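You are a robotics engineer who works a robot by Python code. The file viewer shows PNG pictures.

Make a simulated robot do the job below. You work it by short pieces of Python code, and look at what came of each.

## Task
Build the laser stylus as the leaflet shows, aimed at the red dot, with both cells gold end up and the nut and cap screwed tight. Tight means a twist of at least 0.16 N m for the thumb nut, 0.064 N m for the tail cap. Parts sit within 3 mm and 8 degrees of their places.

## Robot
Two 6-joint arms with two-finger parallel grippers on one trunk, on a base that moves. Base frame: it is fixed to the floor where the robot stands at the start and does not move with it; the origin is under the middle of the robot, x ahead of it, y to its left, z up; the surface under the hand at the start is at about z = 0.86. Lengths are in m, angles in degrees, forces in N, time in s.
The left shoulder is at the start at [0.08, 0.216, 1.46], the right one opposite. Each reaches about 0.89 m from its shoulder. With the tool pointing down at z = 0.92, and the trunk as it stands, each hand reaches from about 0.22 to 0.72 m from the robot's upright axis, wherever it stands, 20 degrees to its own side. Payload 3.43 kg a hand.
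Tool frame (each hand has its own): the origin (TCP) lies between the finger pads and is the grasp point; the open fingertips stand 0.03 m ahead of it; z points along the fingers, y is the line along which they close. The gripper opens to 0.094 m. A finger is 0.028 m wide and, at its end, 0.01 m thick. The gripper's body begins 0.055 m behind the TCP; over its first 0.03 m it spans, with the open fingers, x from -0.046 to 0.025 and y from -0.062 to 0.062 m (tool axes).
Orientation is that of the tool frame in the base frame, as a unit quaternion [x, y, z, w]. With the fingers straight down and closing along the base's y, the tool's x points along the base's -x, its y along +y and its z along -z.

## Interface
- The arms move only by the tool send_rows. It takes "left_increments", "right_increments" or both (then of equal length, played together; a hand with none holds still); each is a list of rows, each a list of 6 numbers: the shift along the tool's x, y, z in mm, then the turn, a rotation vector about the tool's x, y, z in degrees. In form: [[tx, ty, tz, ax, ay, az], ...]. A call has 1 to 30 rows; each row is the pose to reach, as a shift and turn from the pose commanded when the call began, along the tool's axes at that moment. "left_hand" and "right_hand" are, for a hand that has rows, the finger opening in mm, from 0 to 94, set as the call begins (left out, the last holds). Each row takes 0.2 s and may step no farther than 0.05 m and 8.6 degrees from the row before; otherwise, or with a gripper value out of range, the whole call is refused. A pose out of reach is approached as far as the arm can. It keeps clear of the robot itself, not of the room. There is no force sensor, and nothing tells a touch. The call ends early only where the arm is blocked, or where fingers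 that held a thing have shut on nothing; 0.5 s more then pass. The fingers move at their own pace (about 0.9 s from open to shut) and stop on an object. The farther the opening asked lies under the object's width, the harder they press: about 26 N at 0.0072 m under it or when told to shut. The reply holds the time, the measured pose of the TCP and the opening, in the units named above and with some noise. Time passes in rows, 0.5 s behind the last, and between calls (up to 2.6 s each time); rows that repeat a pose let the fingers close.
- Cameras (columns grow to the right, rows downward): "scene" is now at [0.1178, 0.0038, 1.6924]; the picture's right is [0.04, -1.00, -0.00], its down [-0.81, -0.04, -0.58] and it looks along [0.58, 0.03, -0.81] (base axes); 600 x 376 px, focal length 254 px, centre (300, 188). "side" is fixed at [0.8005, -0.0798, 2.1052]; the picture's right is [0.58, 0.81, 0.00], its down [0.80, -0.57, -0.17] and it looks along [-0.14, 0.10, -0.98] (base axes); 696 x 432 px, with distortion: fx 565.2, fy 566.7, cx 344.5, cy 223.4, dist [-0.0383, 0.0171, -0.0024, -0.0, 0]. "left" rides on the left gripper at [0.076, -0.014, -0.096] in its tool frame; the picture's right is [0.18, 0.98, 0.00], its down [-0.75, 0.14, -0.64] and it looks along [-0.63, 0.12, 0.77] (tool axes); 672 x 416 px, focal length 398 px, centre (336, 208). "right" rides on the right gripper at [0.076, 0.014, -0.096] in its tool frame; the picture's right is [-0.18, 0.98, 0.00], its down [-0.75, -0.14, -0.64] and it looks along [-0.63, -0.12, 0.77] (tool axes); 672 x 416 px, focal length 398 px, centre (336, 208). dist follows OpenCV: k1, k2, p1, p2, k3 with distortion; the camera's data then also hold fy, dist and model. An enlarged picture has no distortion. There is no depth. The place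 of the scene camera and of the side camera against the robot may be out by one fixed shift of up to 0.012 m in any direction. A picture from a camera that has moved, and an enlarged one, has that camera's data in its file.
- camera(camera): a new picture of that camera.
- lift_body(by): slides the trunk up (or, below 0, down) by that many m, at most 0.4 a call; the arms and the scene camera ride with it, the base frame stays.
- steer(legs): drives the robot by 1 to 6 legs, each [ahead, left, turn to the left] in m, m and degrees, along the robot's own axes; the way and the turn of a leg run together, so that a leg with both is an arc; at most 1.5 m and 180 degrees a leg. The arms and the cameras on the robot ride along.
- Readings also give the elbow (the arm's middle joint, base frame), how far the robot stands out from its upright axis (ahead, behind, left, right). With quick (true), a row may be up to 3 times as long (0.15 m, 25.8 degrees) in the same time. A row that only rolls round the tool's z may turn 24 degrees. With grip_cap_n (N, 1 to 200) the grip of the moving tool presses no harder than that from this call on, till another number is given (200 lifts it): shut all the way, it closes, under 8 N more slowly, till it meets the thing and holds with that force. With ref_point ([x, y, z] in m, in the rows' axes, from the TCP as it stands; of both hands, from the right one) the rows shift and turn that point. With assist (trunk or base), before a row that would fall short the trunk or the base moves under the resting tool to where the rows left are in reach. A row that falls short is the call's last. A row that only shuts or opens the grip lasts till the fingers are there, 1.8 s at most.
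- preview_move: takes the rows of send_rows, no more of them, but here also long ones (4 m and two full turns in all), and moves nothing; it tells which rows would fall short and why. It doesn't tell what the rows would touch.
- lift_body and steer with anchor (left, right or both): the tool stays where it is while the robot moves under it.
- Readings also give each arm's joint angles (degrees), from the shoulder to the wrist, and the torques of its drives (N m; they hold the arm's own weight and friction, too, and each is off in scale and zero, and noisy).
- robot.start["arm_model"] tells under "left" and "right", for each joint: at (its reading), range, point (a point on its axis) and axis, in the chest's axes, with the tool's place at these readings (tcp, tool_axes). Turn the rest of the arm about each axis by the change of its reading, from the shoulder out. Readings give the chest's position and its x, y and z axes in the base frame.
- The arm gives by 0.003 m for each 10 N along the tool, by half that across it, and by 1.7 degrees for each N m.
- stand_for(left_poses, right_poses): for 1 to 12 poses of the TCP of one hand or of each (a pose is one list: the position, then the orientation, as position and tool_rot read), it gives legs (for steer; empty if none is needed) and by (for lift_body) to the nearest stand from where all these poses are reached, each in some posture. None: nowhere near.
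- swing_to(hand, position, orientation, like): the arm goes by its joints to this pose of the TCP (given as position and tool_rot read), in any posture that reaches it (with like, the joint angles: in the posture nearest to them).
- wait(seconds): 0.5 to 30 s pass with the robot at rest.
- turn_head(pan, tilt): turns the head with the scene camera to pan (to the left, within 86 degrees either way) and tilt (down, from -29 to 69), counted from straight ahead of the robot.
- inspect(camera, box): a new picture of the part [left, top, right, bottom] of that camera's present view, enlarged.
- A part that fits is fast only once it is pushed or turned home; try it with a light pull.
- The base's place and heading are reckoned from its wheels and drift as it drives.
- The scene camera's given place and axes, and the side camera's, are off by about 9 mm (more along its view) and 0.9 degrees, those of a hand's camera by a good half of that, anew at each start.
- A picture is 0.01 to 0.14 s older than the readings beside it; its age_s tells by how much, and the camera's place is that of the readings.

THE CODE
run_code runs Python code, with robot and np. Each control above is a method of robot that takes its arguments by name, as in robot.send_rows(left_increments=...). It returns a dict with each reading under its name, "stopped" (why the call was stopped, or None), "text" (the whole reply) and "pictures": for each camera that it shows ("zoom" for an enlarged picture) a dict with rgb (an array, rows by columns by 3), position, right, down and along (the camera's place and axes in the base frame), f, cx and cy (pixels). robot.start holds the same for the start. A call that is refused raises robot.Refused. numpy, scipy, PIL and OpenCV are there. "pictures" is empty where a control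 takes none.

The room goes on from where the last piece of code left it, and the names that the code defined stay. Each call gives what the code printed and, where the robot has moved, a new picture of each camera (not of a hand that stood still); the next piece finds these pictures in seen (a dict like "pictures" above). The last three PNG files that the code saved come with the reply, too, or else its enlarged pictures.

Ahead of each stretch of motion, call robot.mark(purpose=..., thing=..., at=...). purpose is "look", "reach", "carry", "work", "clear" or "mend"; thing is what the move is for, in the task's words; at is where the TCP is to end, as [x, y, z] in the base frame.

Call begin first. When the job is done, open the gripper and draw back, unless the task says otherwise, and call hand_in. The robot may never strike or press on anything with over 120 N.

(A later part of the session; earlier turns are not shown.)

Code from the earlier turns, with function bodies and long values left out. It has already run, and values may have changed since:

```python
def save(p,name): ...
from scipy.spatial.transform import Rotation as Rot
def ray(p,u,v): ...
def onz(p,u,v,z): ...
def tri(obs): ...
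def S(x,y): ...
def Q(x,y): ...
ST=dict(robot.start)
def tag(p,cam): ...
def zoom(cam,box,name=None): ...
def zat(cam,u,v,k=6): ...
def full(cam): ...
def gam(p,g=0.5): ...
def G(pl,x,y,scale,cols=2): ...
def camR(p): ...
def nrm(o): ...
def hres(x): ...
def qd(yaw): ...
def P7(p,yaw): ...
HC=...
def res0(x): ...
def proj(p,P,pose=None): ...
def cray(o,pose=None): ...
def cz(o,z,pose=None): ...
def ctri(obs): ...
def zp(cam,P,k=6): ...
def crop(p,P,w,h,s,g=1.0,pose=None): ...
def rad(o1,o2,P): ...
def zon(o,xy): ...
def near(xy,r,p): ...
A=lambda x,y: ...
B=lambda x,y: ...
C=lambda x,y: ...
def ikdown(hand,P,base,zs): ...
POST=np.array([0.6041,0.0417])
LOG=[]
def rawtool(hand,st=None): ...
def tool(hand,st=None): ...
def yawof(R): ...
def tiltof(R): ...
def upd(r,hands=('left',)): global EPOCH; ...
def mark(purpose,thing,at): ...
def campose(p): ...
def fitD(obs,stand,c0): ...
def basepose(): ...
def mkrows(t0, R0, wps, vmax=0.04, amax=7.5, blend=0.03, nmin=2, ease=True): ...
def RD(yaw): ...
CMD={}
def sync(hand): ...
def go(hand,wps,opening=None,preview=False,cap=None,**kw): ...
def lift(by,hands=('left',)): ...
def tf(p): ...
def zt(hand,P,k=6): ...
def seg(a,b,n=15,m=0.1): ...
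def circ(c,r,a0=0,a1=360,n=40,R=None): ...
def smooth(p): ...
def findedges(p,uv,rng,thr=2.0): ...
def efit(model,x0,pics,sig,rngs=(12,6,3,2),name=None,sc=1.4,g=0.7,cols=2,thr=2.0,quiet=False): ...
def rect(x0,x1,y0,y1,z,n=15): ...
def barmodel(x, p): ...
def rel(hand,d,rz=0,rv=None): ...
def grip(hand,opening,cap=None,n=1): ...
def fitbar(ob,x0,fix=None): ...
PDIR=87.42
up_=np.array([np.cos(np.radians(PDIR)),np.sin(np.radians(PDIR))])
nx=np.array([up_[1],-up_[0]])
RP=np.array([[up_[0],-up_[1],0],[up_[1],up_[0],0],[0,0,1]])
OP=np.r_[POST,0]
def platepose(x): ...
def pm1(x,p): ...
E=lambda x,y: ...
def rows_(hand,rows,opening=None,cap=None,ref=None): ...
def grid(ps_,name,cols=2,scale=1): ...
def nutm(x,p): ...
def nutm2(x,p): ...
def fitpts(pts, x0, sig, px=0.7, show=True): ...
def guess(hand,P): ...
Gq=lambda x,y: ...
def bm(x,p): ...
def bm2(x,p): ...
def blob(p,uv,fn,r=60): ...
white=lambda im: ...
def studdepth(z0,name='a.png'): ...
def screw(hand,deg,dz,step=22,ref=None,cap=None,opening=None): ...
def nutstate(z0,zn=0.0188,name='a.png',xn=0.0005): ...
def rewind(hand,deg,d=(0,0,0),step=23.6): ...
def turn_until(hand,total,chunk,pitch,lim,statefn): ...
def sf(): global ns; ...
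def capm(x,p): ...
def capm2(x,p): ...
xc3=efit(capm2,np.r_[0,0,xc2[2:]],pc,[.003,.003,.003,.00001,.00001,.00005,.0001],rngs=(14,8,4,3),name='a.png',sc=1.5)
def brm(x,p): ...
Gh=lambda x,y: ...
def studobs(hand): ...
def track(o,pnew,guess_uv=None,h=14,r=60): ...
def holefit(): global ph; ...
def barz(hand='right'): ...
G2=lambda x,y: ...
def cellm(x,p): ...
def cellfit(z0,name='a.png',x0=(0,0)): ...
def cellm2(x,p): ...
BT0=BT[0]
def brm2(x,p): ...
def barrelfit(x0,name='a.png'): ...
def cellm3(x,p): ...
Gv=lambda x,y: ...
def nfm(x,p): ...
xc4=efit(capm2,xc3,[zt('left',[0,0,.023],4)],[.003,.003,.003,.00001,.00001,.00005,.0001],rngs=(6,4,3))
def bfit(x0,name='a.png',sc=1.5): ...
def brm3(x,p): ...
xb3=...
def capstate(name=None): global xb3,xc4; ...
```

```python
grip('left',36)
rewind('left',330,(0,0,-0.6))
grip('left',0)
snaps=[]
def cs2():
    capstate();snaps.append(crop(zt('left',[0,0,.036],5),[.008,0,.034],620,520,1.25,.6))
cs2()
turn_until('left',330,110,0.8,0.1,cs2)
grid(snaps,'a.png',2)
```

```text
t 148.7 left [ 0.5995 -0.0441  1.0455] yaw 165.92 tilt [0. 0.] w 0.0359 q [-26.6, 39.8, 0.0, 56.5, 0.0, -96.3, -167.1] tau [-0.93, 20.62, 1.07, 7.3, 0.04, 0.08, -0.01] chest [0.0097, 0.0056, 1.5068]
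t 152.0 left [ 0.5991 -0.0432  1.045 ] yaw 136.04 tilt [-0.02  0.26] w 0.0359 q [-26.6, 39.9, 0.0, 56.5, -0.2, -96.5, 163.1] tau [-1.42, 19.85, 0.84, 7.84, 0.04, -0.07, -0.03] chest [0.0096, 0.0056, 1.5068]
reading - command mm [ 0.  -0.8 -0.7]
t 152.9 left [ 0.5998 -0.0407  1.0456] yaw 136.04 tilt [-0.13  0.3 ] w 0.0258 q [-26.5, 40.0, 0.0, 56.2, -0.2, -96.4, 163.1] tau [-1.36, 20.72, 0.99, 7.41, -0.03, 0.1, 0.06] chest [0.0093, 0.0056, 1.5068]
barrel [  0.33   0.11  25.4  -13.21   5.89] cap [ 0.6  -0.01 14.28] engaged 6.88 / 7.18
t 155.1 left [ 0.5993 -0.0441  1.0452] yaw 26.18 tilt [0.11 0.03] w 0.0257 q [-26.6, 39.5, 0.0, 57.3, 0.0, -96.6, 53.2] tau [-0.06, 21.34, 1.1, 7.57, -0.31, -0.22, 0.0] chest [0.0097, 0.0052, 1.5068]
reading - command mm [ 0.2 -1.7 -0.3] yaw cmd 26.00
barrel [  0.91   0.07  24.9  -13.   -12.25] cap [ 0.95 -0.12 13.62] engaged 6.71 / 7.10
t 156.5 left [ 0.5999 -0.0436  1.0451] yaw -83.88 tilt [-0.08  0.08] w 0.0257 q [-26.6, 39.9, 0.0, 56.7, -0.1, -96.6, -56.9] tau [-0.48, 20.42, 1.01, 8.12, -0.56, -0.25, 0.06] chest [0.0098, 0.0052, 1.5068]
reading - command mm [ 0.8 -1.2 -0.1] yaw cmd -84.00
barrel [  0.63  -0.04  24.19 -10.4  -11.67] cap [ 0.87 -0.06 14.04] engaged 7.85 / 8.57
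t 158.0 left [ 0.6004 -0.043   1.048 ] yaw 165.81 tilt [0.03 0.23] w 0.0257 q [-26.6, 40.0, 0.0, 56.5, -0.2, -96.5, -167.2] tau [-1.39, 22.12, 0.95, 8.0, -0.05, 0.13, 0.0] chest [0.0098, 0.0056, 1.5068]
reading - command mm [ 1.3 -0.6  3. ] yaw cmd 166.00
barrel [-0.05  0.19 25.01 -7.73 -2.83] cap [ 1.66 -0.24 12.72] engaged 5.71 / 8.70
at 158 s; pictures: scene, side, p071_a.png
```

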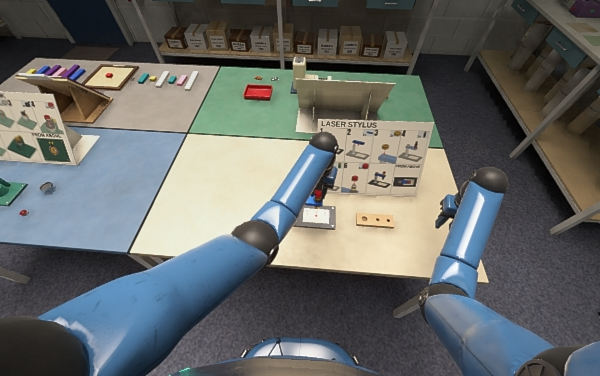

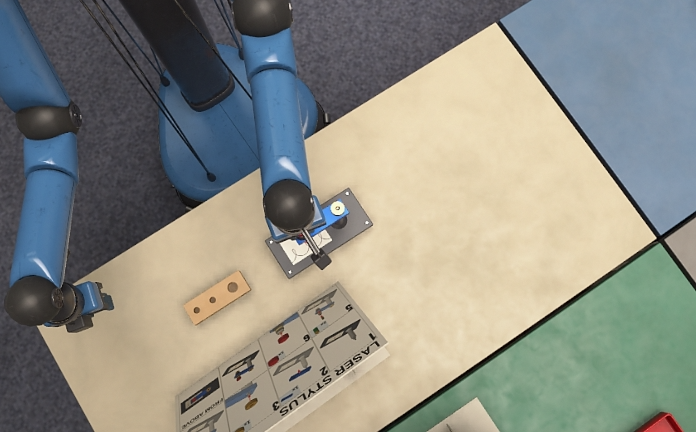

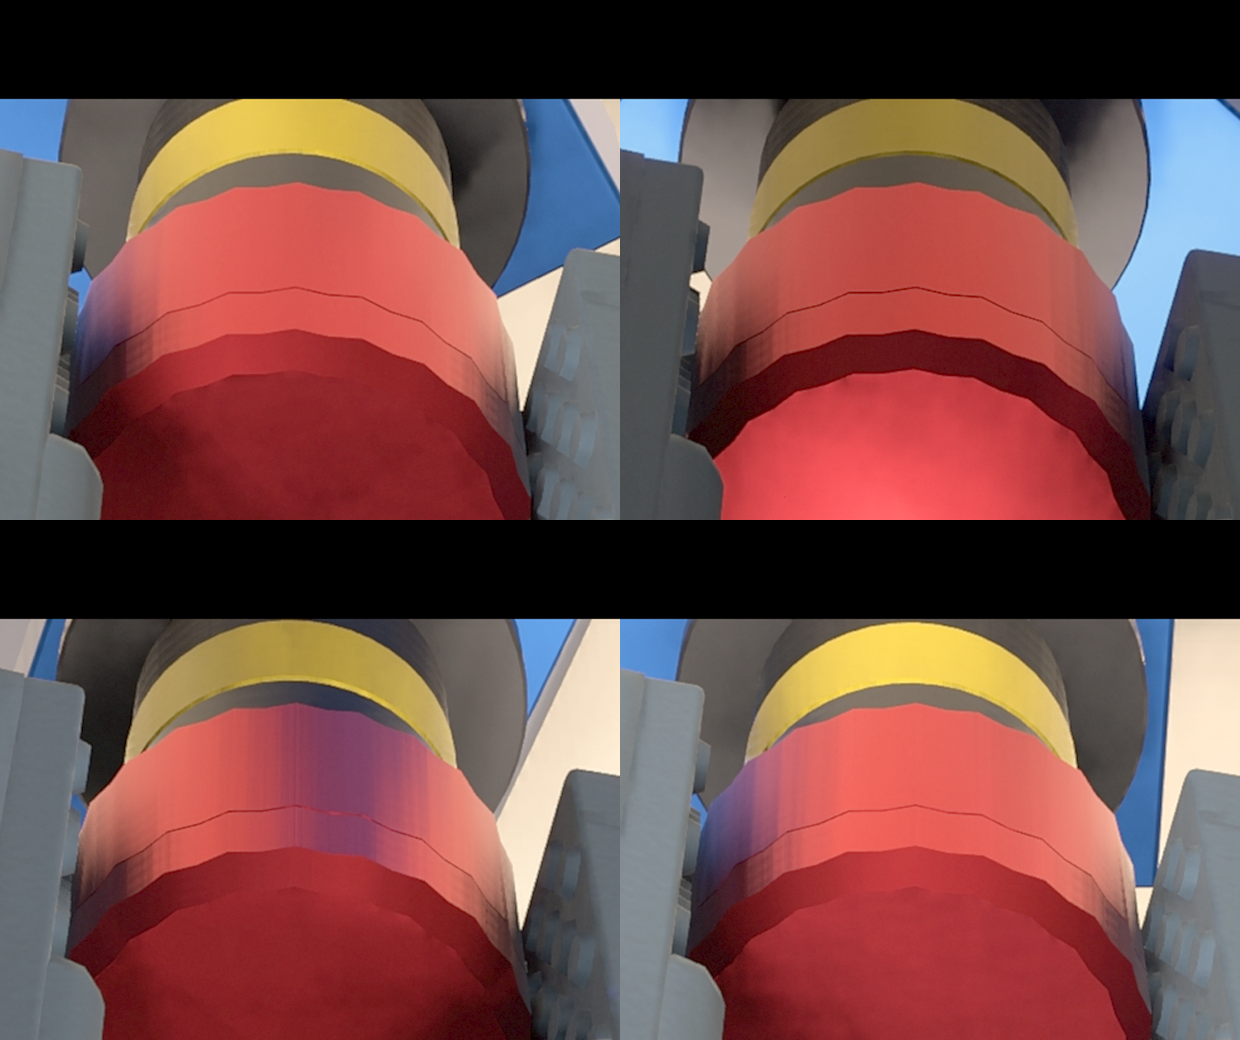

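```python
rows_('left',[[0,0,.6,0,0,0]]*2,opening=36)
rewind('left',210,(0,0,-0.8))
grip('left',0)
snaps=[];cs2()
screw('left',88,0.7);cs2()
if abs(ST['left_joint torques'][6]-0.03)<0.1: turn_until('left',120,40,1.0,0.1,cs2)
grid(snaps,'a.png',3)
```

```text
t 158.9 left [ 0.5994 -0.0434  1.045 ] yaw 165.81 tilt [0.01 0.11] w 0.0361 q [-26.5, 39.9, 0.0, 56.5, -0.1, -96.4, -167.3] tau [-1.19, 20.41, 0.99, 7.55, 0.0, 0.01, 0.04] chest [0.0096, 0.0056, 1.5068]
reading - command mm [ 0.3 -1.   0.6]
t 161.2 left [ 0.5993 -0.0434  1.0455] yaw 16.16 tilt [-0.03  0.23] w 0.0361 q [-26.5, 39.9, 0.0, 56.5, -0.1, -96.6, 43.0] tau [-0.94, 20.47, 0.92, 7.63, 0.02, 0.07, 0.02] chest [0.0096, 0.0055, 1.5068]
reading - command mm [ 0.2 -1.   0.3]
t 162.5 left [ 0.6003 -0.0428  1.046 ] yaw 16.03 tilt [-0.02  0.11] w 0.0258 q [-26.5, 39.8, 0.0, 56.8, -0.1, -96.7, 43.0] tau [-0.6, 19.15, 1.0, 7.44, -0.2, -0.26, 0.03] chest [0.0096, 0.0053, 1.5068]
barrel [  0.22  -0.05  26.38   8.78 -10.67] cap [ 0.42 -0.01 15.45] engaged 7.08 / 7.71
t 163.7 left [ 0.5982 -0.0426  1.0469] yaw -71.97 tilt [-0.09  0.07] w 0.0258 q [-26.5, 39.7, 0.0, 57.0, 0.1, -96.8, -45.1] tau [-0.61, 19.27, 1.0, 7.43, -0.53, -0.24, -0.06] chest [0.0096, 0.0047, 1.5068]
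reading - command mm [-0.9 -0.2  2.4] yaw cmd -72.00
barrel [-0.24 -0.09 26.07  6.57  0.13] cap [-0.13  0.13 16.41] engaged 8.34 / 8.54
t 164.5 left [ 0.5979 -0.0415  1.0445] yaw -111.87 tilt [-0.19 -0.13] w 0.0259 q [-26.4, 39.8, 0.0, 56.6, 0.1, -96.6, -85.1] tau [-0.64, 20.42, 0.97, 8.01, -0.3, 0.52, -0.11] chest [0.0091, 0.0056, 1.5072]
reading - command mm [-1.2  0.9  0.1] yaw cmd -112.00
barrel [  0.18  -1.17  29.14 -62.44 -48.83] cap [-2.6   0.05 18.35] engaged 7.21 / 3.71
torque rise after 40
at 164 s; pictures: scene, left, side, p072_a.png
```

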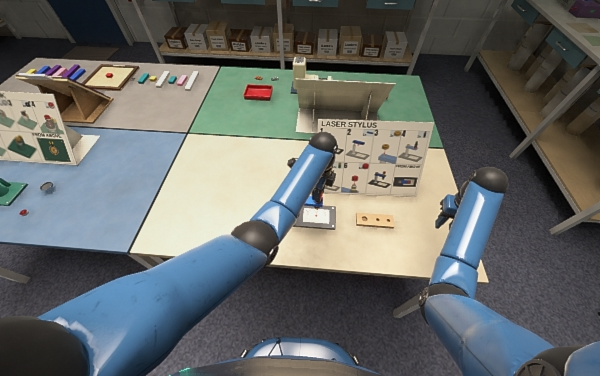

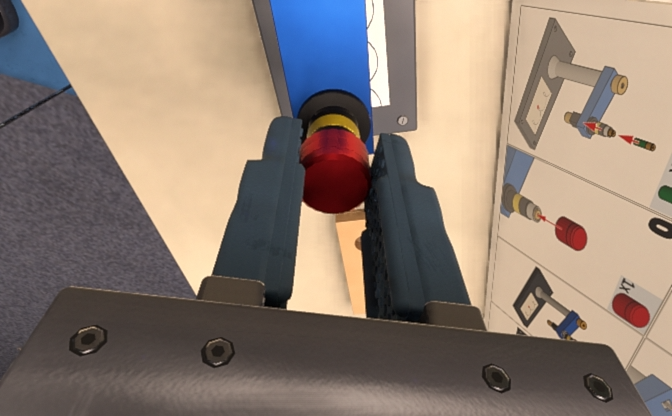

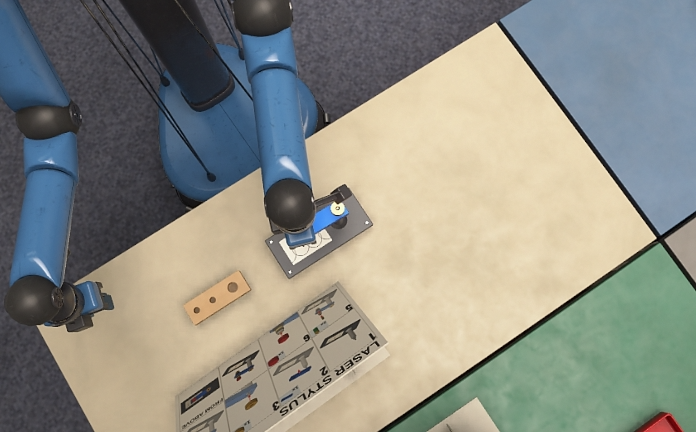

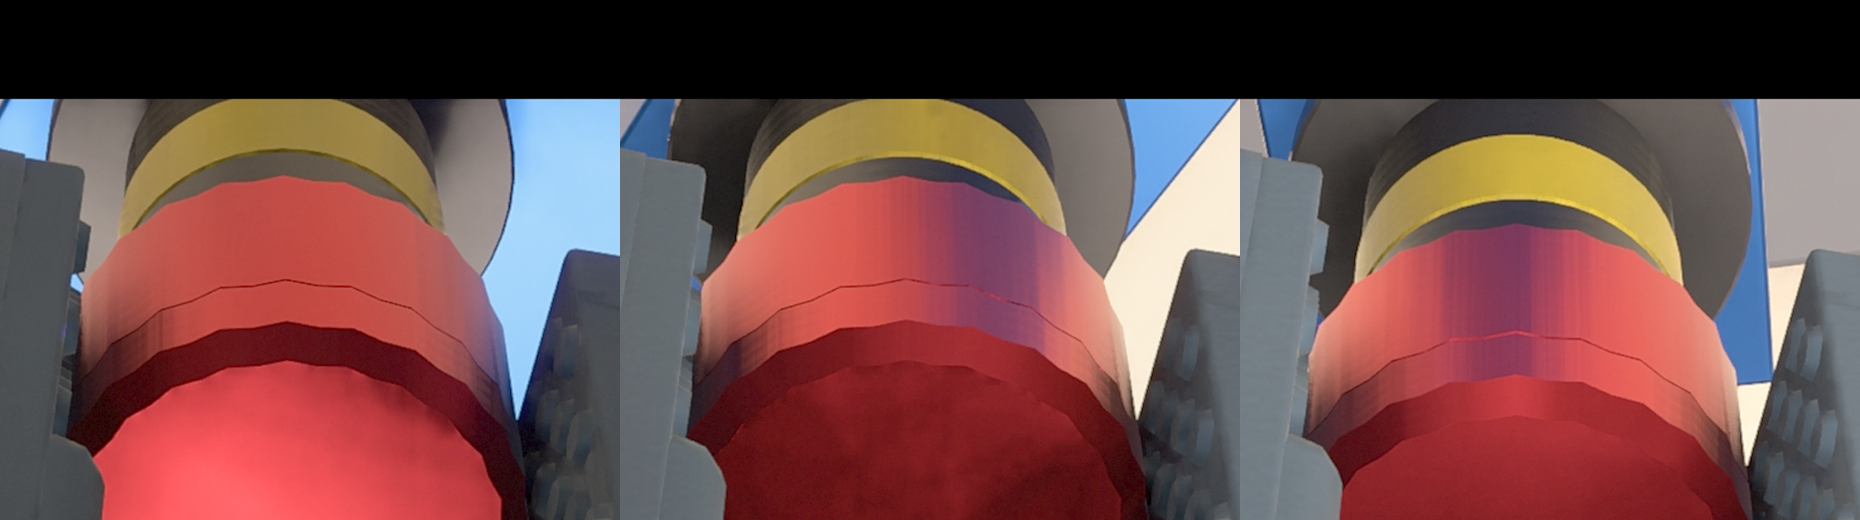

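```python
for i in range(2): upd(robot.wait(seconds=0.5))
free=[l['left_joint torques'][6] for l in LOG if 78<l['t']<133];print(np.mean(free),np.std(free),len(free))
pc=[zt('left',[0,0,.04],2.8)];grid([gam(p,.6) for p in pc],'a.png',1,2)
```

```text
t 165.0 left [ 0.5979 -0.0415  1.0445] yaw -111.88 tilt [-0.22  0.13] w 0.026 q [-26.4, 39.8, 0.0, 56.6, 0.0, -96.5, -85.0] tau [-1.46, 21.36, 1.09, 7.78, -0.07, 0.43, -0.04] chest [0.0089, 0.0055, 1.5072]
t 165.5 left [ 0.598  -0.0416  1.0445] yaw -111.88 tilt [-0.22  0.13] w 0.026 q [-26.4, 39.8, 0.0, 56.6, 0.0, -96.5, -85.0] tau [-1.45, 21.67, 1.03, 7.84, 0.03, 0.5, -0.06] chest [0.0089, 0.0055, 1.5072]
0.029393939393939392 0.019838651276767164 33
at 165 s; pictures: scene, side, p073_a.png
```

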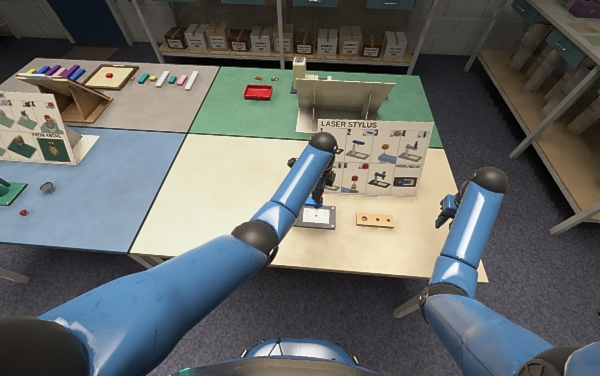

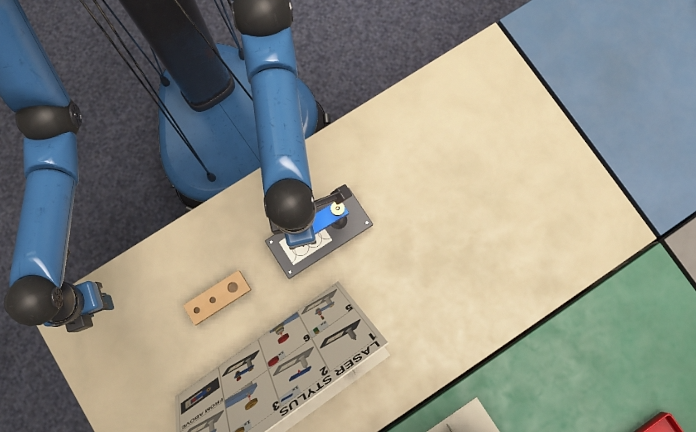

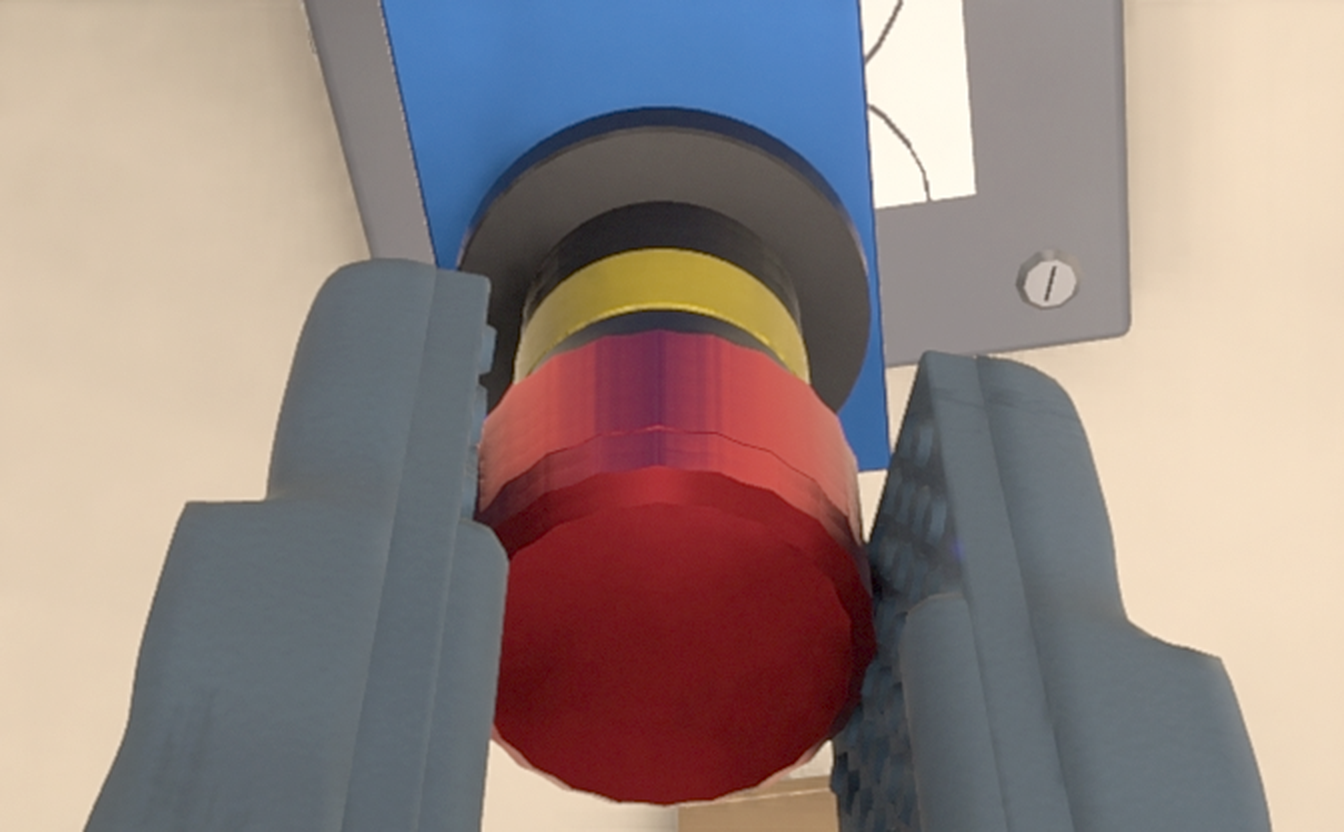

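```python
rf=np.array([-0.0019,0,0])
r=upd(robot.send_rows(left_increments=[[0,0,.2,0,0,1],[0,0,.4,0,0,3],[0,0,.5,0,0,7],[0,0,.5,0,0,12],[0,0,.5,0,0,17],[0,0,.5,0,0,21]],left_hand=0,grip_cap_n=24,ref_point=list(rf)))
CMD['left']=rel('left',rf-Rot.from_euler('z',21,degrees=True).apply(rf)+[0,0,.0005],21)
pc=[zt('left',[0,0,.04],2.8)];grid([gam(p,.6) for p in pc],'a.png',1,2)
```

```text
t 167.0 left [ 0.5979 -0.0417  1.0444] yaw -132.47 tilt [0.12 0.3 ] w 0.026 q [-26.6, 39.8, 0.0, 56.6, -0.3, -96.5, -105.6] tau [-2.81, 21.47, 0.92, 8.21, 0.22, 0.54, -0.23] chest [0.0088, 0.0057, 1.5072]
at 167 s; pictures: scene, left, side, p074_a.png
```

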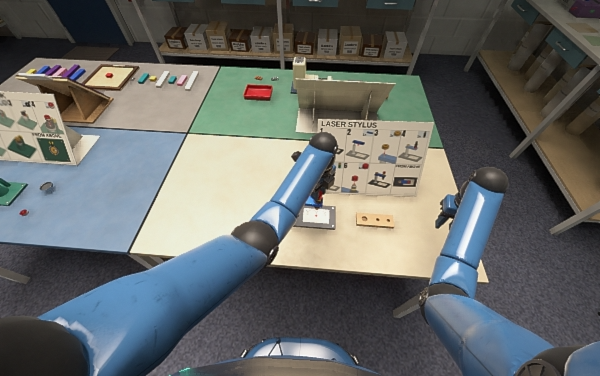

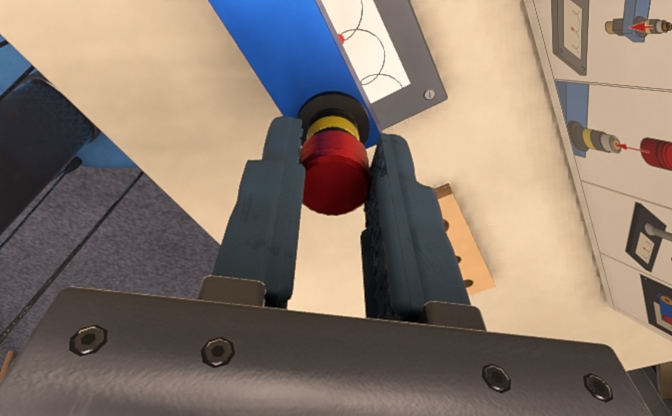

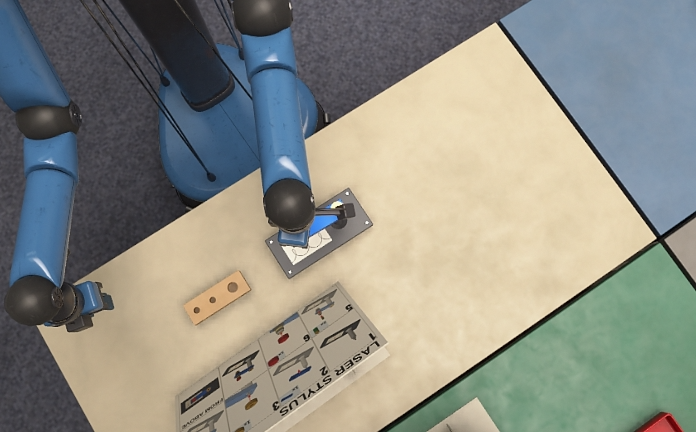

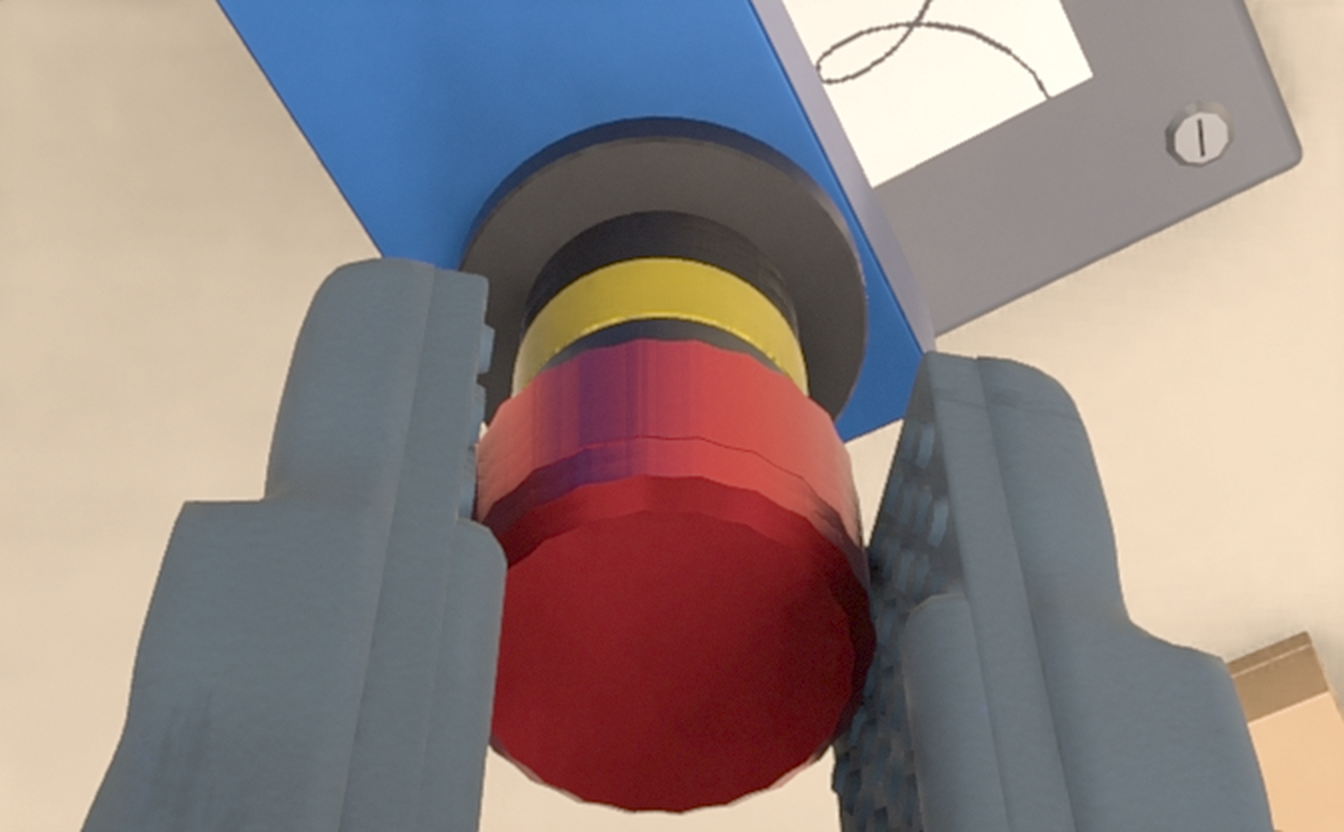

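```python
t=CMD['left'][0]
mark('clear','tail cap',[0.54,0.24,1.06])
grip('left',52)
go('left',[([t[0],t[1],1.088],CMD['left'][1]),([0.54,0.24,1.06],RD(-105))],blend=0.012,vmax=0.035)
vv=[crop(zp(c,[0.602,0.0,0.99]),[0.602,0.0,0.99],950,800,s,.7) for c,s in(('scene',3.4),('side',2.0))];grid(vv,'b.png')
v5=[zp('scene',[0.6,-0.005,0.93],5.5),zp('side',[0.6,-0.1,0.88],2.7)];grid(v5,'c.png',2,1.3)
```

```text
t 167.9 left [ 0.5998 -0.0436  1.0448] yaw -133.24 tilt [0.08 0.41] w 0.052 q [-26.6, 39.9, 0.0, 56.4, -0.3, -96.3, -106.0] tau [-1.08, 20.45, 1.08, 7.91, -0.02, -0.03, 0.01] chest [0.0095, 0.0058, 1.5063]
t 170.7 left [0.5399 0.24   1.0603] yaw -104.75 tilt [-0.14  0.18] w 0.052 q [2.9, 18.7, 0.0, 94.4, -0.3, -113.1, -107.4] tau [-1.33, 15.17, 0.83, 7.25, -0.11, 0.08, 0.0] chest [0.0093, 0.006, 1.5063]
12 rows; reading - command mm [-0.1  0.   0.3]
at 171 s; pictures: scene, left, side, p075_b.png, p076_c.png
```

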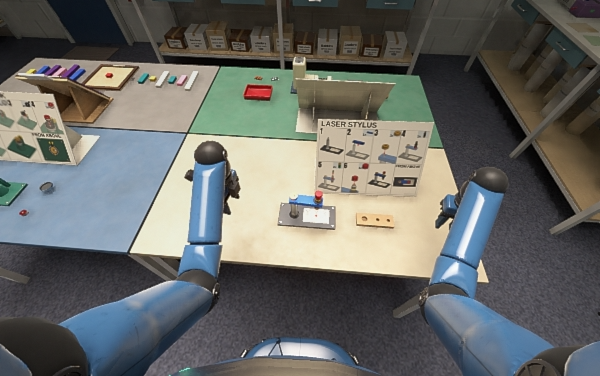

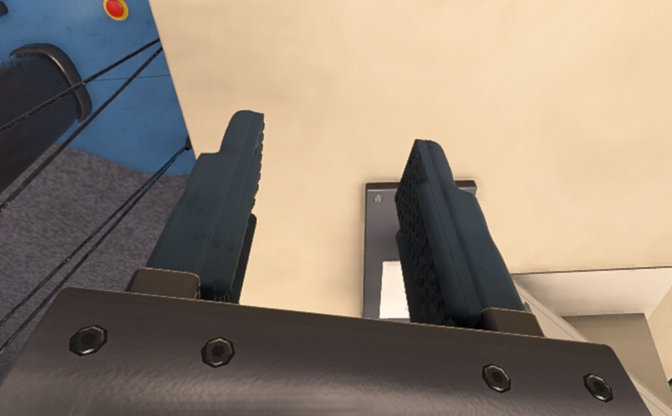

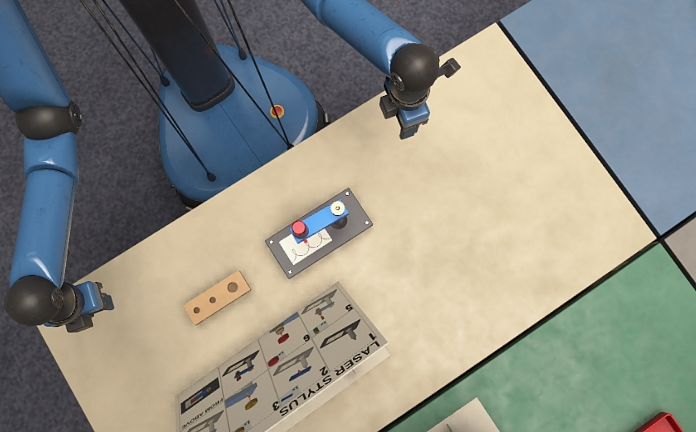

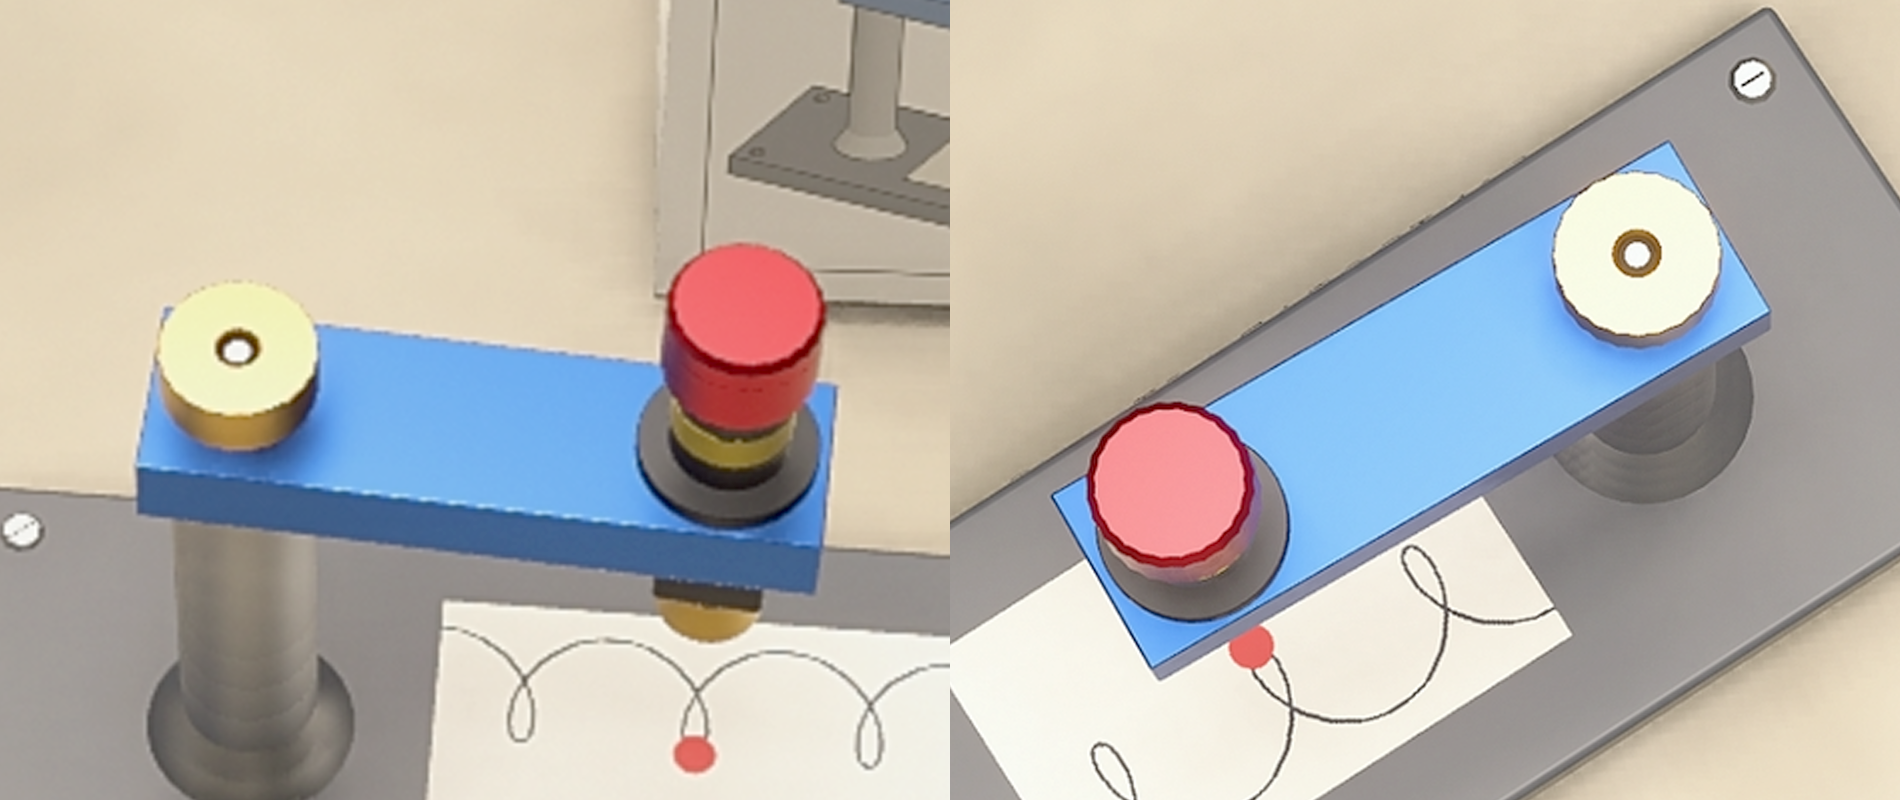

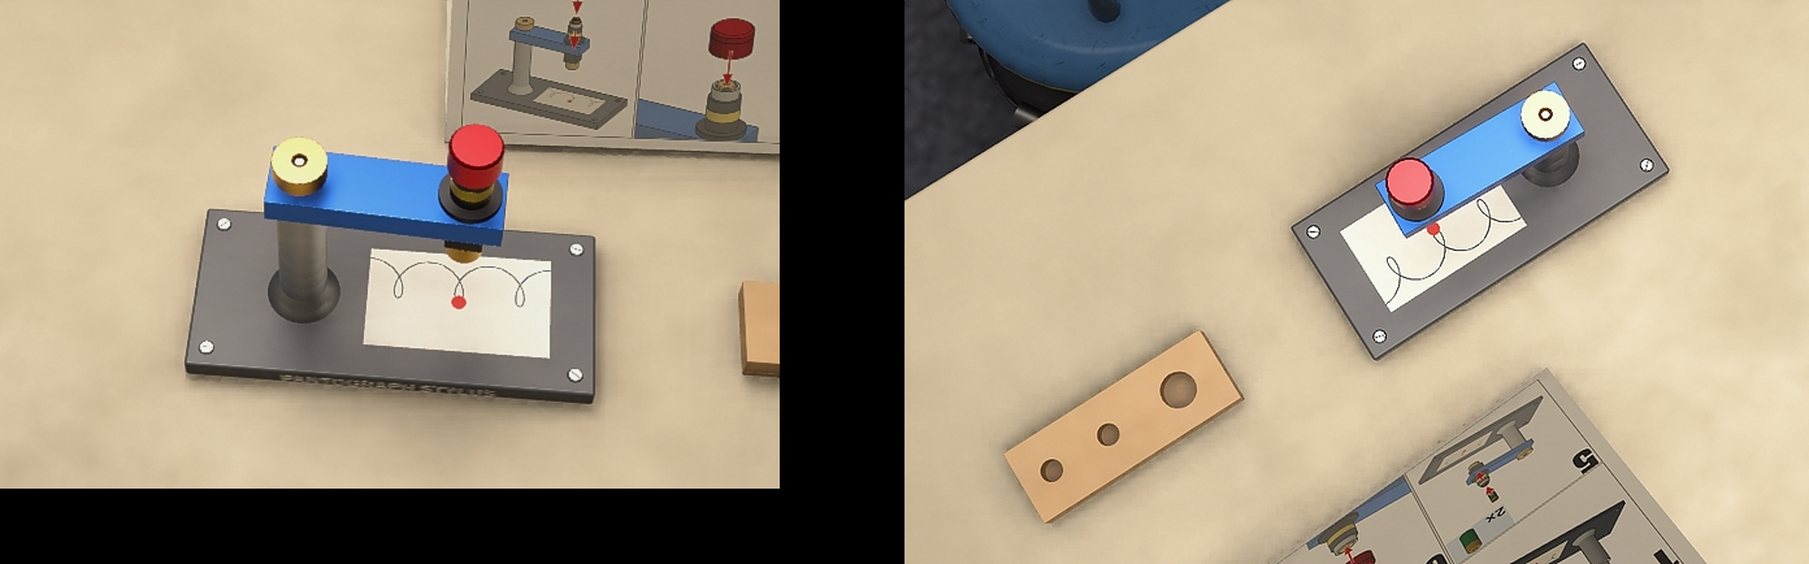

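```python
Gv=lambda x,y:G(vv,x,y,1)
pl_=lambda P:(RP.T@(P-OP)*1000).round(2)
print('stud',pl_(cz(Gv(1637,255),.999)),'dot',pl_(cz(Gv(1251,647),.8715)),'tri',ctri([Gv(237,351),Gv(1637,255)]),ctri([Gv(694,754),Gv(1251,647)]))
cn=[cz(Gv(*xy),.985) for xy in((1051,494),(1153,669),(1770,313),(1669,140))]
for c in cn:print(pl_(c))
e1=(cn[0]+cn[1])/2;e2=(cn[2]+cn[3])/2;u=(e2-e1)/np.linalg.norm(e2-e1);print('dir',np.degrees(np.arctan2(u[1],u[0]))-PDIR,'hole',pl_(e1+.018*u),'small hole',pl_(e2-.016*u))
ct=ctri([Gv(747,304),Gv(1170,483)]);print('cap top',pl_(ct[0]),ct[1])
cl=ctri([Gv(729,443),Gv(1193,524)]);print('collar',pl_(cl[0]),cl[1])
```

```text
stud [  0.04   0.07 999.  ] dot [-85.27   0.23 871.5 ] tri (array([0.6042, 0.0414, 0.9998]), array([0.25, 0.25])) (array([ 0.6   , -0.0437,  0.8717]), array([0.23, 0.23]))
[-101.97   21.51  985.  ]
[-103.38  -12.51  985.  ]
[ 14.72 -17.74 985.  ]
[ 16.65  16.21 985.  ]
dir -2.548187231591413 hole [-84.69   3.7  985.  ] small hole [ -0.3   -0.06 985.  ]
cap top [ -86.08    3.76 1030.28] [0.48 0.48]
collar [-85.49   3.95 987.8 ] [0.51 0.51]
at 171 s; pictures: none, as the robot has not moved
```

```python
def knurl(p,c,r,a0=0,a1=360,rng=2):
    n=int((a1-a0));P=circ(c,r,a0,a1-1,n);e,nm,ok=findedges(p,proj(p,P),rng)
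    Q_=np.array([cz((p,*q),c[2]) for q in e[ok]])-c;a=np.arctan2(Q_[:,1],Q_[:,0]);rr=np.hypot(Q_[:,0],Q_[:,1])
    A_=np.c_[np.ones(len(a)),np.cos(a),np.sin(a),np.cos(2*a),np.sin(2*a),np.cos(24*a),np.sin(24*a)];k_=np.linalg.lstsq(A_,rr,rcond=None)[0]
    return round(float(np.degrees(np.arctan2(k_[6],k_[5]))/24),2),round(float(1000*np.hypot(k_[5],k_[6])),3)
NC=np.r_[POST,1.0]
print('nut phase',[knurl(zp('side',NC+[d,0,0]),NC,.0136) for d in(0,.01,-.01)])
g0=np.r_[POST-0.058*up_+0.0004*nx,1.003]+[-0.0003,0.0008,0]
mark('mend','blue arm, aimed at the red dot',g0)
Rg=RD(PDIR-180)
go('left',[([*(g0[:2]+0.035*up_),1.055],Rg),([*g0[:2],1.03],Rg),(g0,Rg)],blend=0.015,vmax=0.03)
pm=[tf(full('left')),zt('left',[0.045,0,.005],3)];grid([gam(p,.7) for p in pm],'a.png',2,1.4)
```

```text
nut phase [(-3.73, 0.095), (-3.85, 0.091), (-4.07, 0.09)]
t 173.4 left [ 0.6016 -0.0163  1.0039] yaw -92.47 tilt [0.   0.16] w 0.052 q [-24.0, 38.2, 0.0, 52.1, 0.0, -90.4, -68.0] tau [-1.62, 19.68, 1.0, 7.67, 0.01, -0.08, 0.01] chest [0.0101, 0.0062, 1.507]
12 rows; reading - command mm [ 0.1 -0.9  0.9]
at 173 s; pictures: scene, left, side, p077_a.png
```

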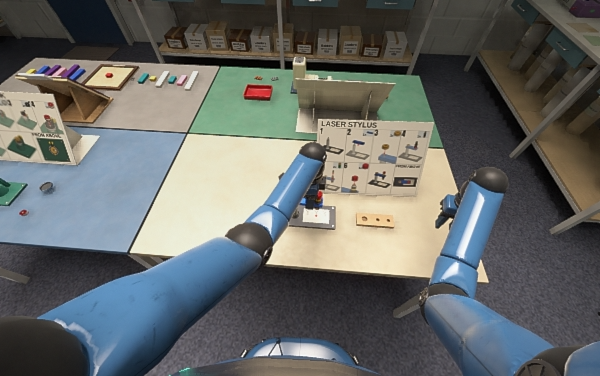

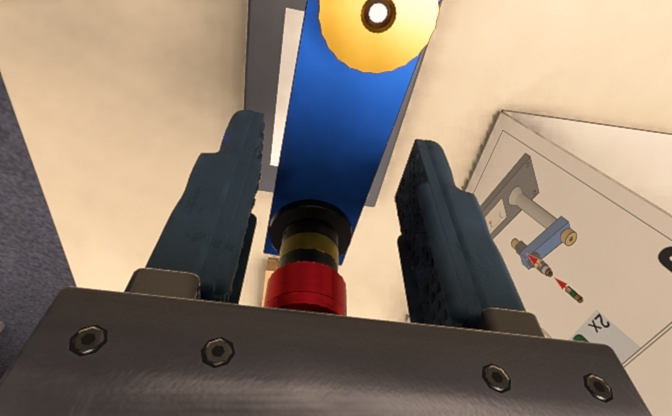

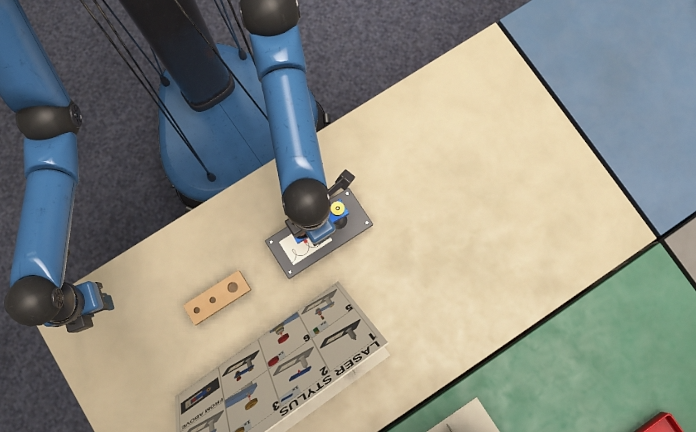

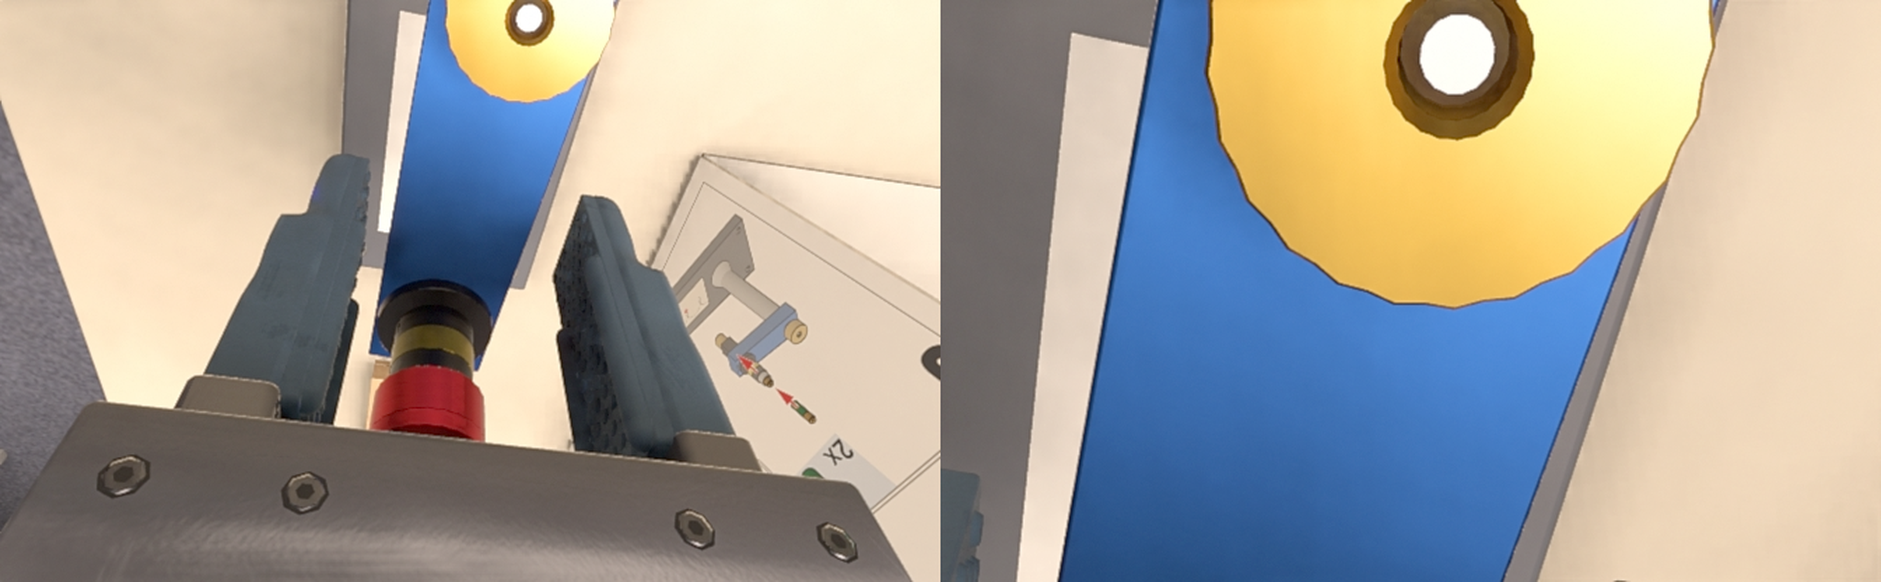

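```python
def aim(name=None):
    p=zt('left',[0.045,0,.005],3);o=blob(p,[369,39],lambda im:im.min(-1)>240);zs=tool('left')[0][2]-.999+.0007;s_=cz(o,zs)
    p2=zt('left',[0.0,0,.019],2.6)
    x=efit(lambda x,p:[seg((.03,x[0]+x[1]*.03+k_*x[2],zs+.0143),(-.012,x[0]-x[1]*.012+k_*x[2],zs+.0143),40,.0)[:17 if ST['left_gripper_width']<.04 else 40] for k_ in(-1,1)],[AIM[0],AIM[1],.017],[p,p2],[.002,.03,.0002],rngs=(20,10,4,2),name=name,quiet=True)
    xp_=efit(lambda x,p:[seg((.02,x[0]+x[1]*.02,zs+.1275),(-.07,x[0]-x[1]*.07,zs+.1275),40,0)[:14 if ST['left_gripper_width']<.04 else 40]],[s_[1]-.03,0],[p,p2],[.002,.01],rngs=(6,3,2),quiet=True)
    AIM[:]=x[:2]
    print('stud',(s_*1000).round(2),'arm y0 %.2f slope %.2f deg; paper slope %.2f deg'%(x[0]*1000,np.degrees(x[1]),np.degrees(xp_[1])),'nut phase (tool)',knurl(p,s_-[0,0,.0008],.01385,105,255,5))
AIM=np.array([-.003,.044]);aim()
grip('left',0,cap=12)
AIM[:]=[0,0.005];aim('a.png')
```

```text
stud [56.82 -0.06  5.6 ] arm y0 -2.85 slope 3.00 deg; paper slope 0.23 deg nut phase (tool) (1.58, 0.109)
t 175.0 left [ 0.6013 -0.016   1.0037] yaw -92.47 tilt [0.   0.16] w 0.0339 q [-24.0, 38.1, 0.0, 52.3, -0.1, -90.3, -68.0] tau [-1.17, 20.88, 0.94, 8.62, 0.15, -0.09, 0.01] chest [0.0101, 0.0062, 1.5059]
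stud [57.    0.39  5.4 ] arm y0 0.27 slope 0.23 deg; paper slope 0.20 deg nut phase (tool) (1.42, 0.101)
at 175 s; pictures: scene, left, side, p078_a.png
```

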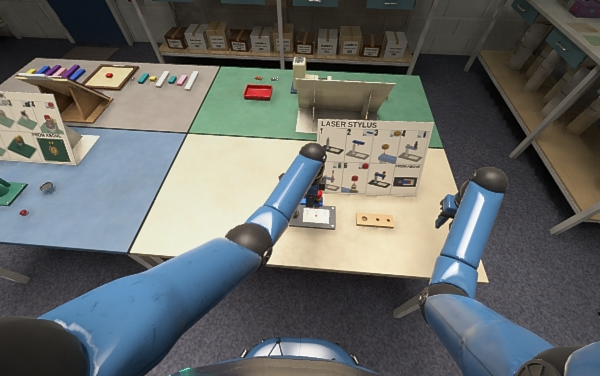

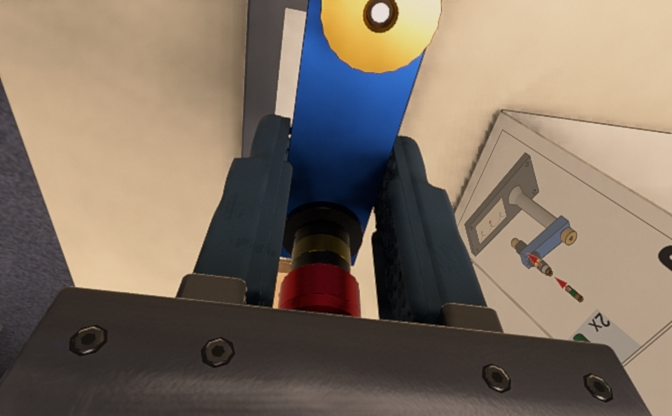

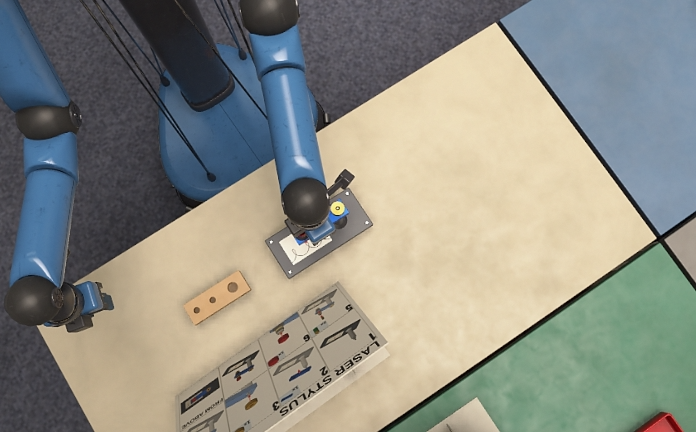

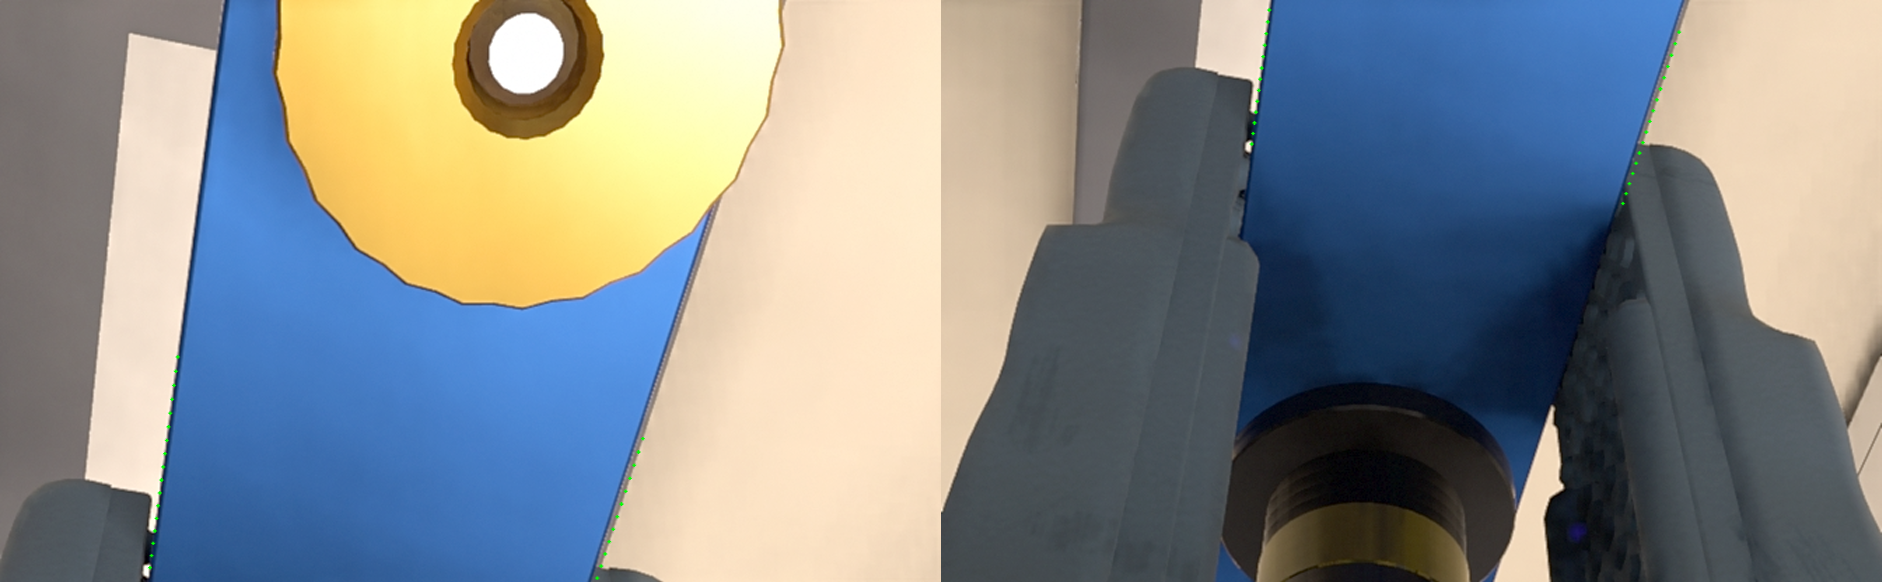

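```python
t=CMD['left'][0]
mark('clear','blue arm',[0.54,0.24,1.06])
grip('left',56)
go('left',[([t[0],t[1]+0.003,1.062],Rg),([t[0],t[1]+0.06,1.068],Rg),([0.54,0.24,1.06],Rg)],blend=0.012,vmax=0.035)
vv=[crop(zp(c,[0.602,0.0,0.99]),[0.602,0.0,0.99],950,800,s,.7) for c,s in(('scene',3.4),('side',2.0))];grid(vv,'b.png')
print('nut phase',[knurl(zp('side',NC+[d,0,0]),NC,.0136) for d in(0,.01,-.01)])
```

```text
t 175.8 left [ 0.6019 -0.016   1.004 ] yaw -92.47 tilt [0.   0.16] w 0.0559 q [-24.0, 38.2, 0.0, 52.3, -0.1, -90.4, -68.0] tau [-1.54, 19.63, 1.05, 7.62, -0.07, -0.03, 0.05] chest [0.0104, 0.0061, 1.5059]
t 178.7 left [0.5385 0.239  1.0596] yaw -92.47 tilt [0.   0.16] w 0.0559 q [2.9, 18.4, 0.0, 94.8, -0.1, -113.1, -94.9] tau [-1.25, 14.48, 1.17, 7.35, -0.1, 0.07, 0.01] chest [0.0103, 0.0062, 1.5059]
12 rows; reading - command mm [-1.5 -1.  -0.4]
nut phase [(-3.8, 0.094), (-3.85, 0.091), (-4.11, 0.087)]
at 179 s; pictures: scene, left, side, p079_b.png
```

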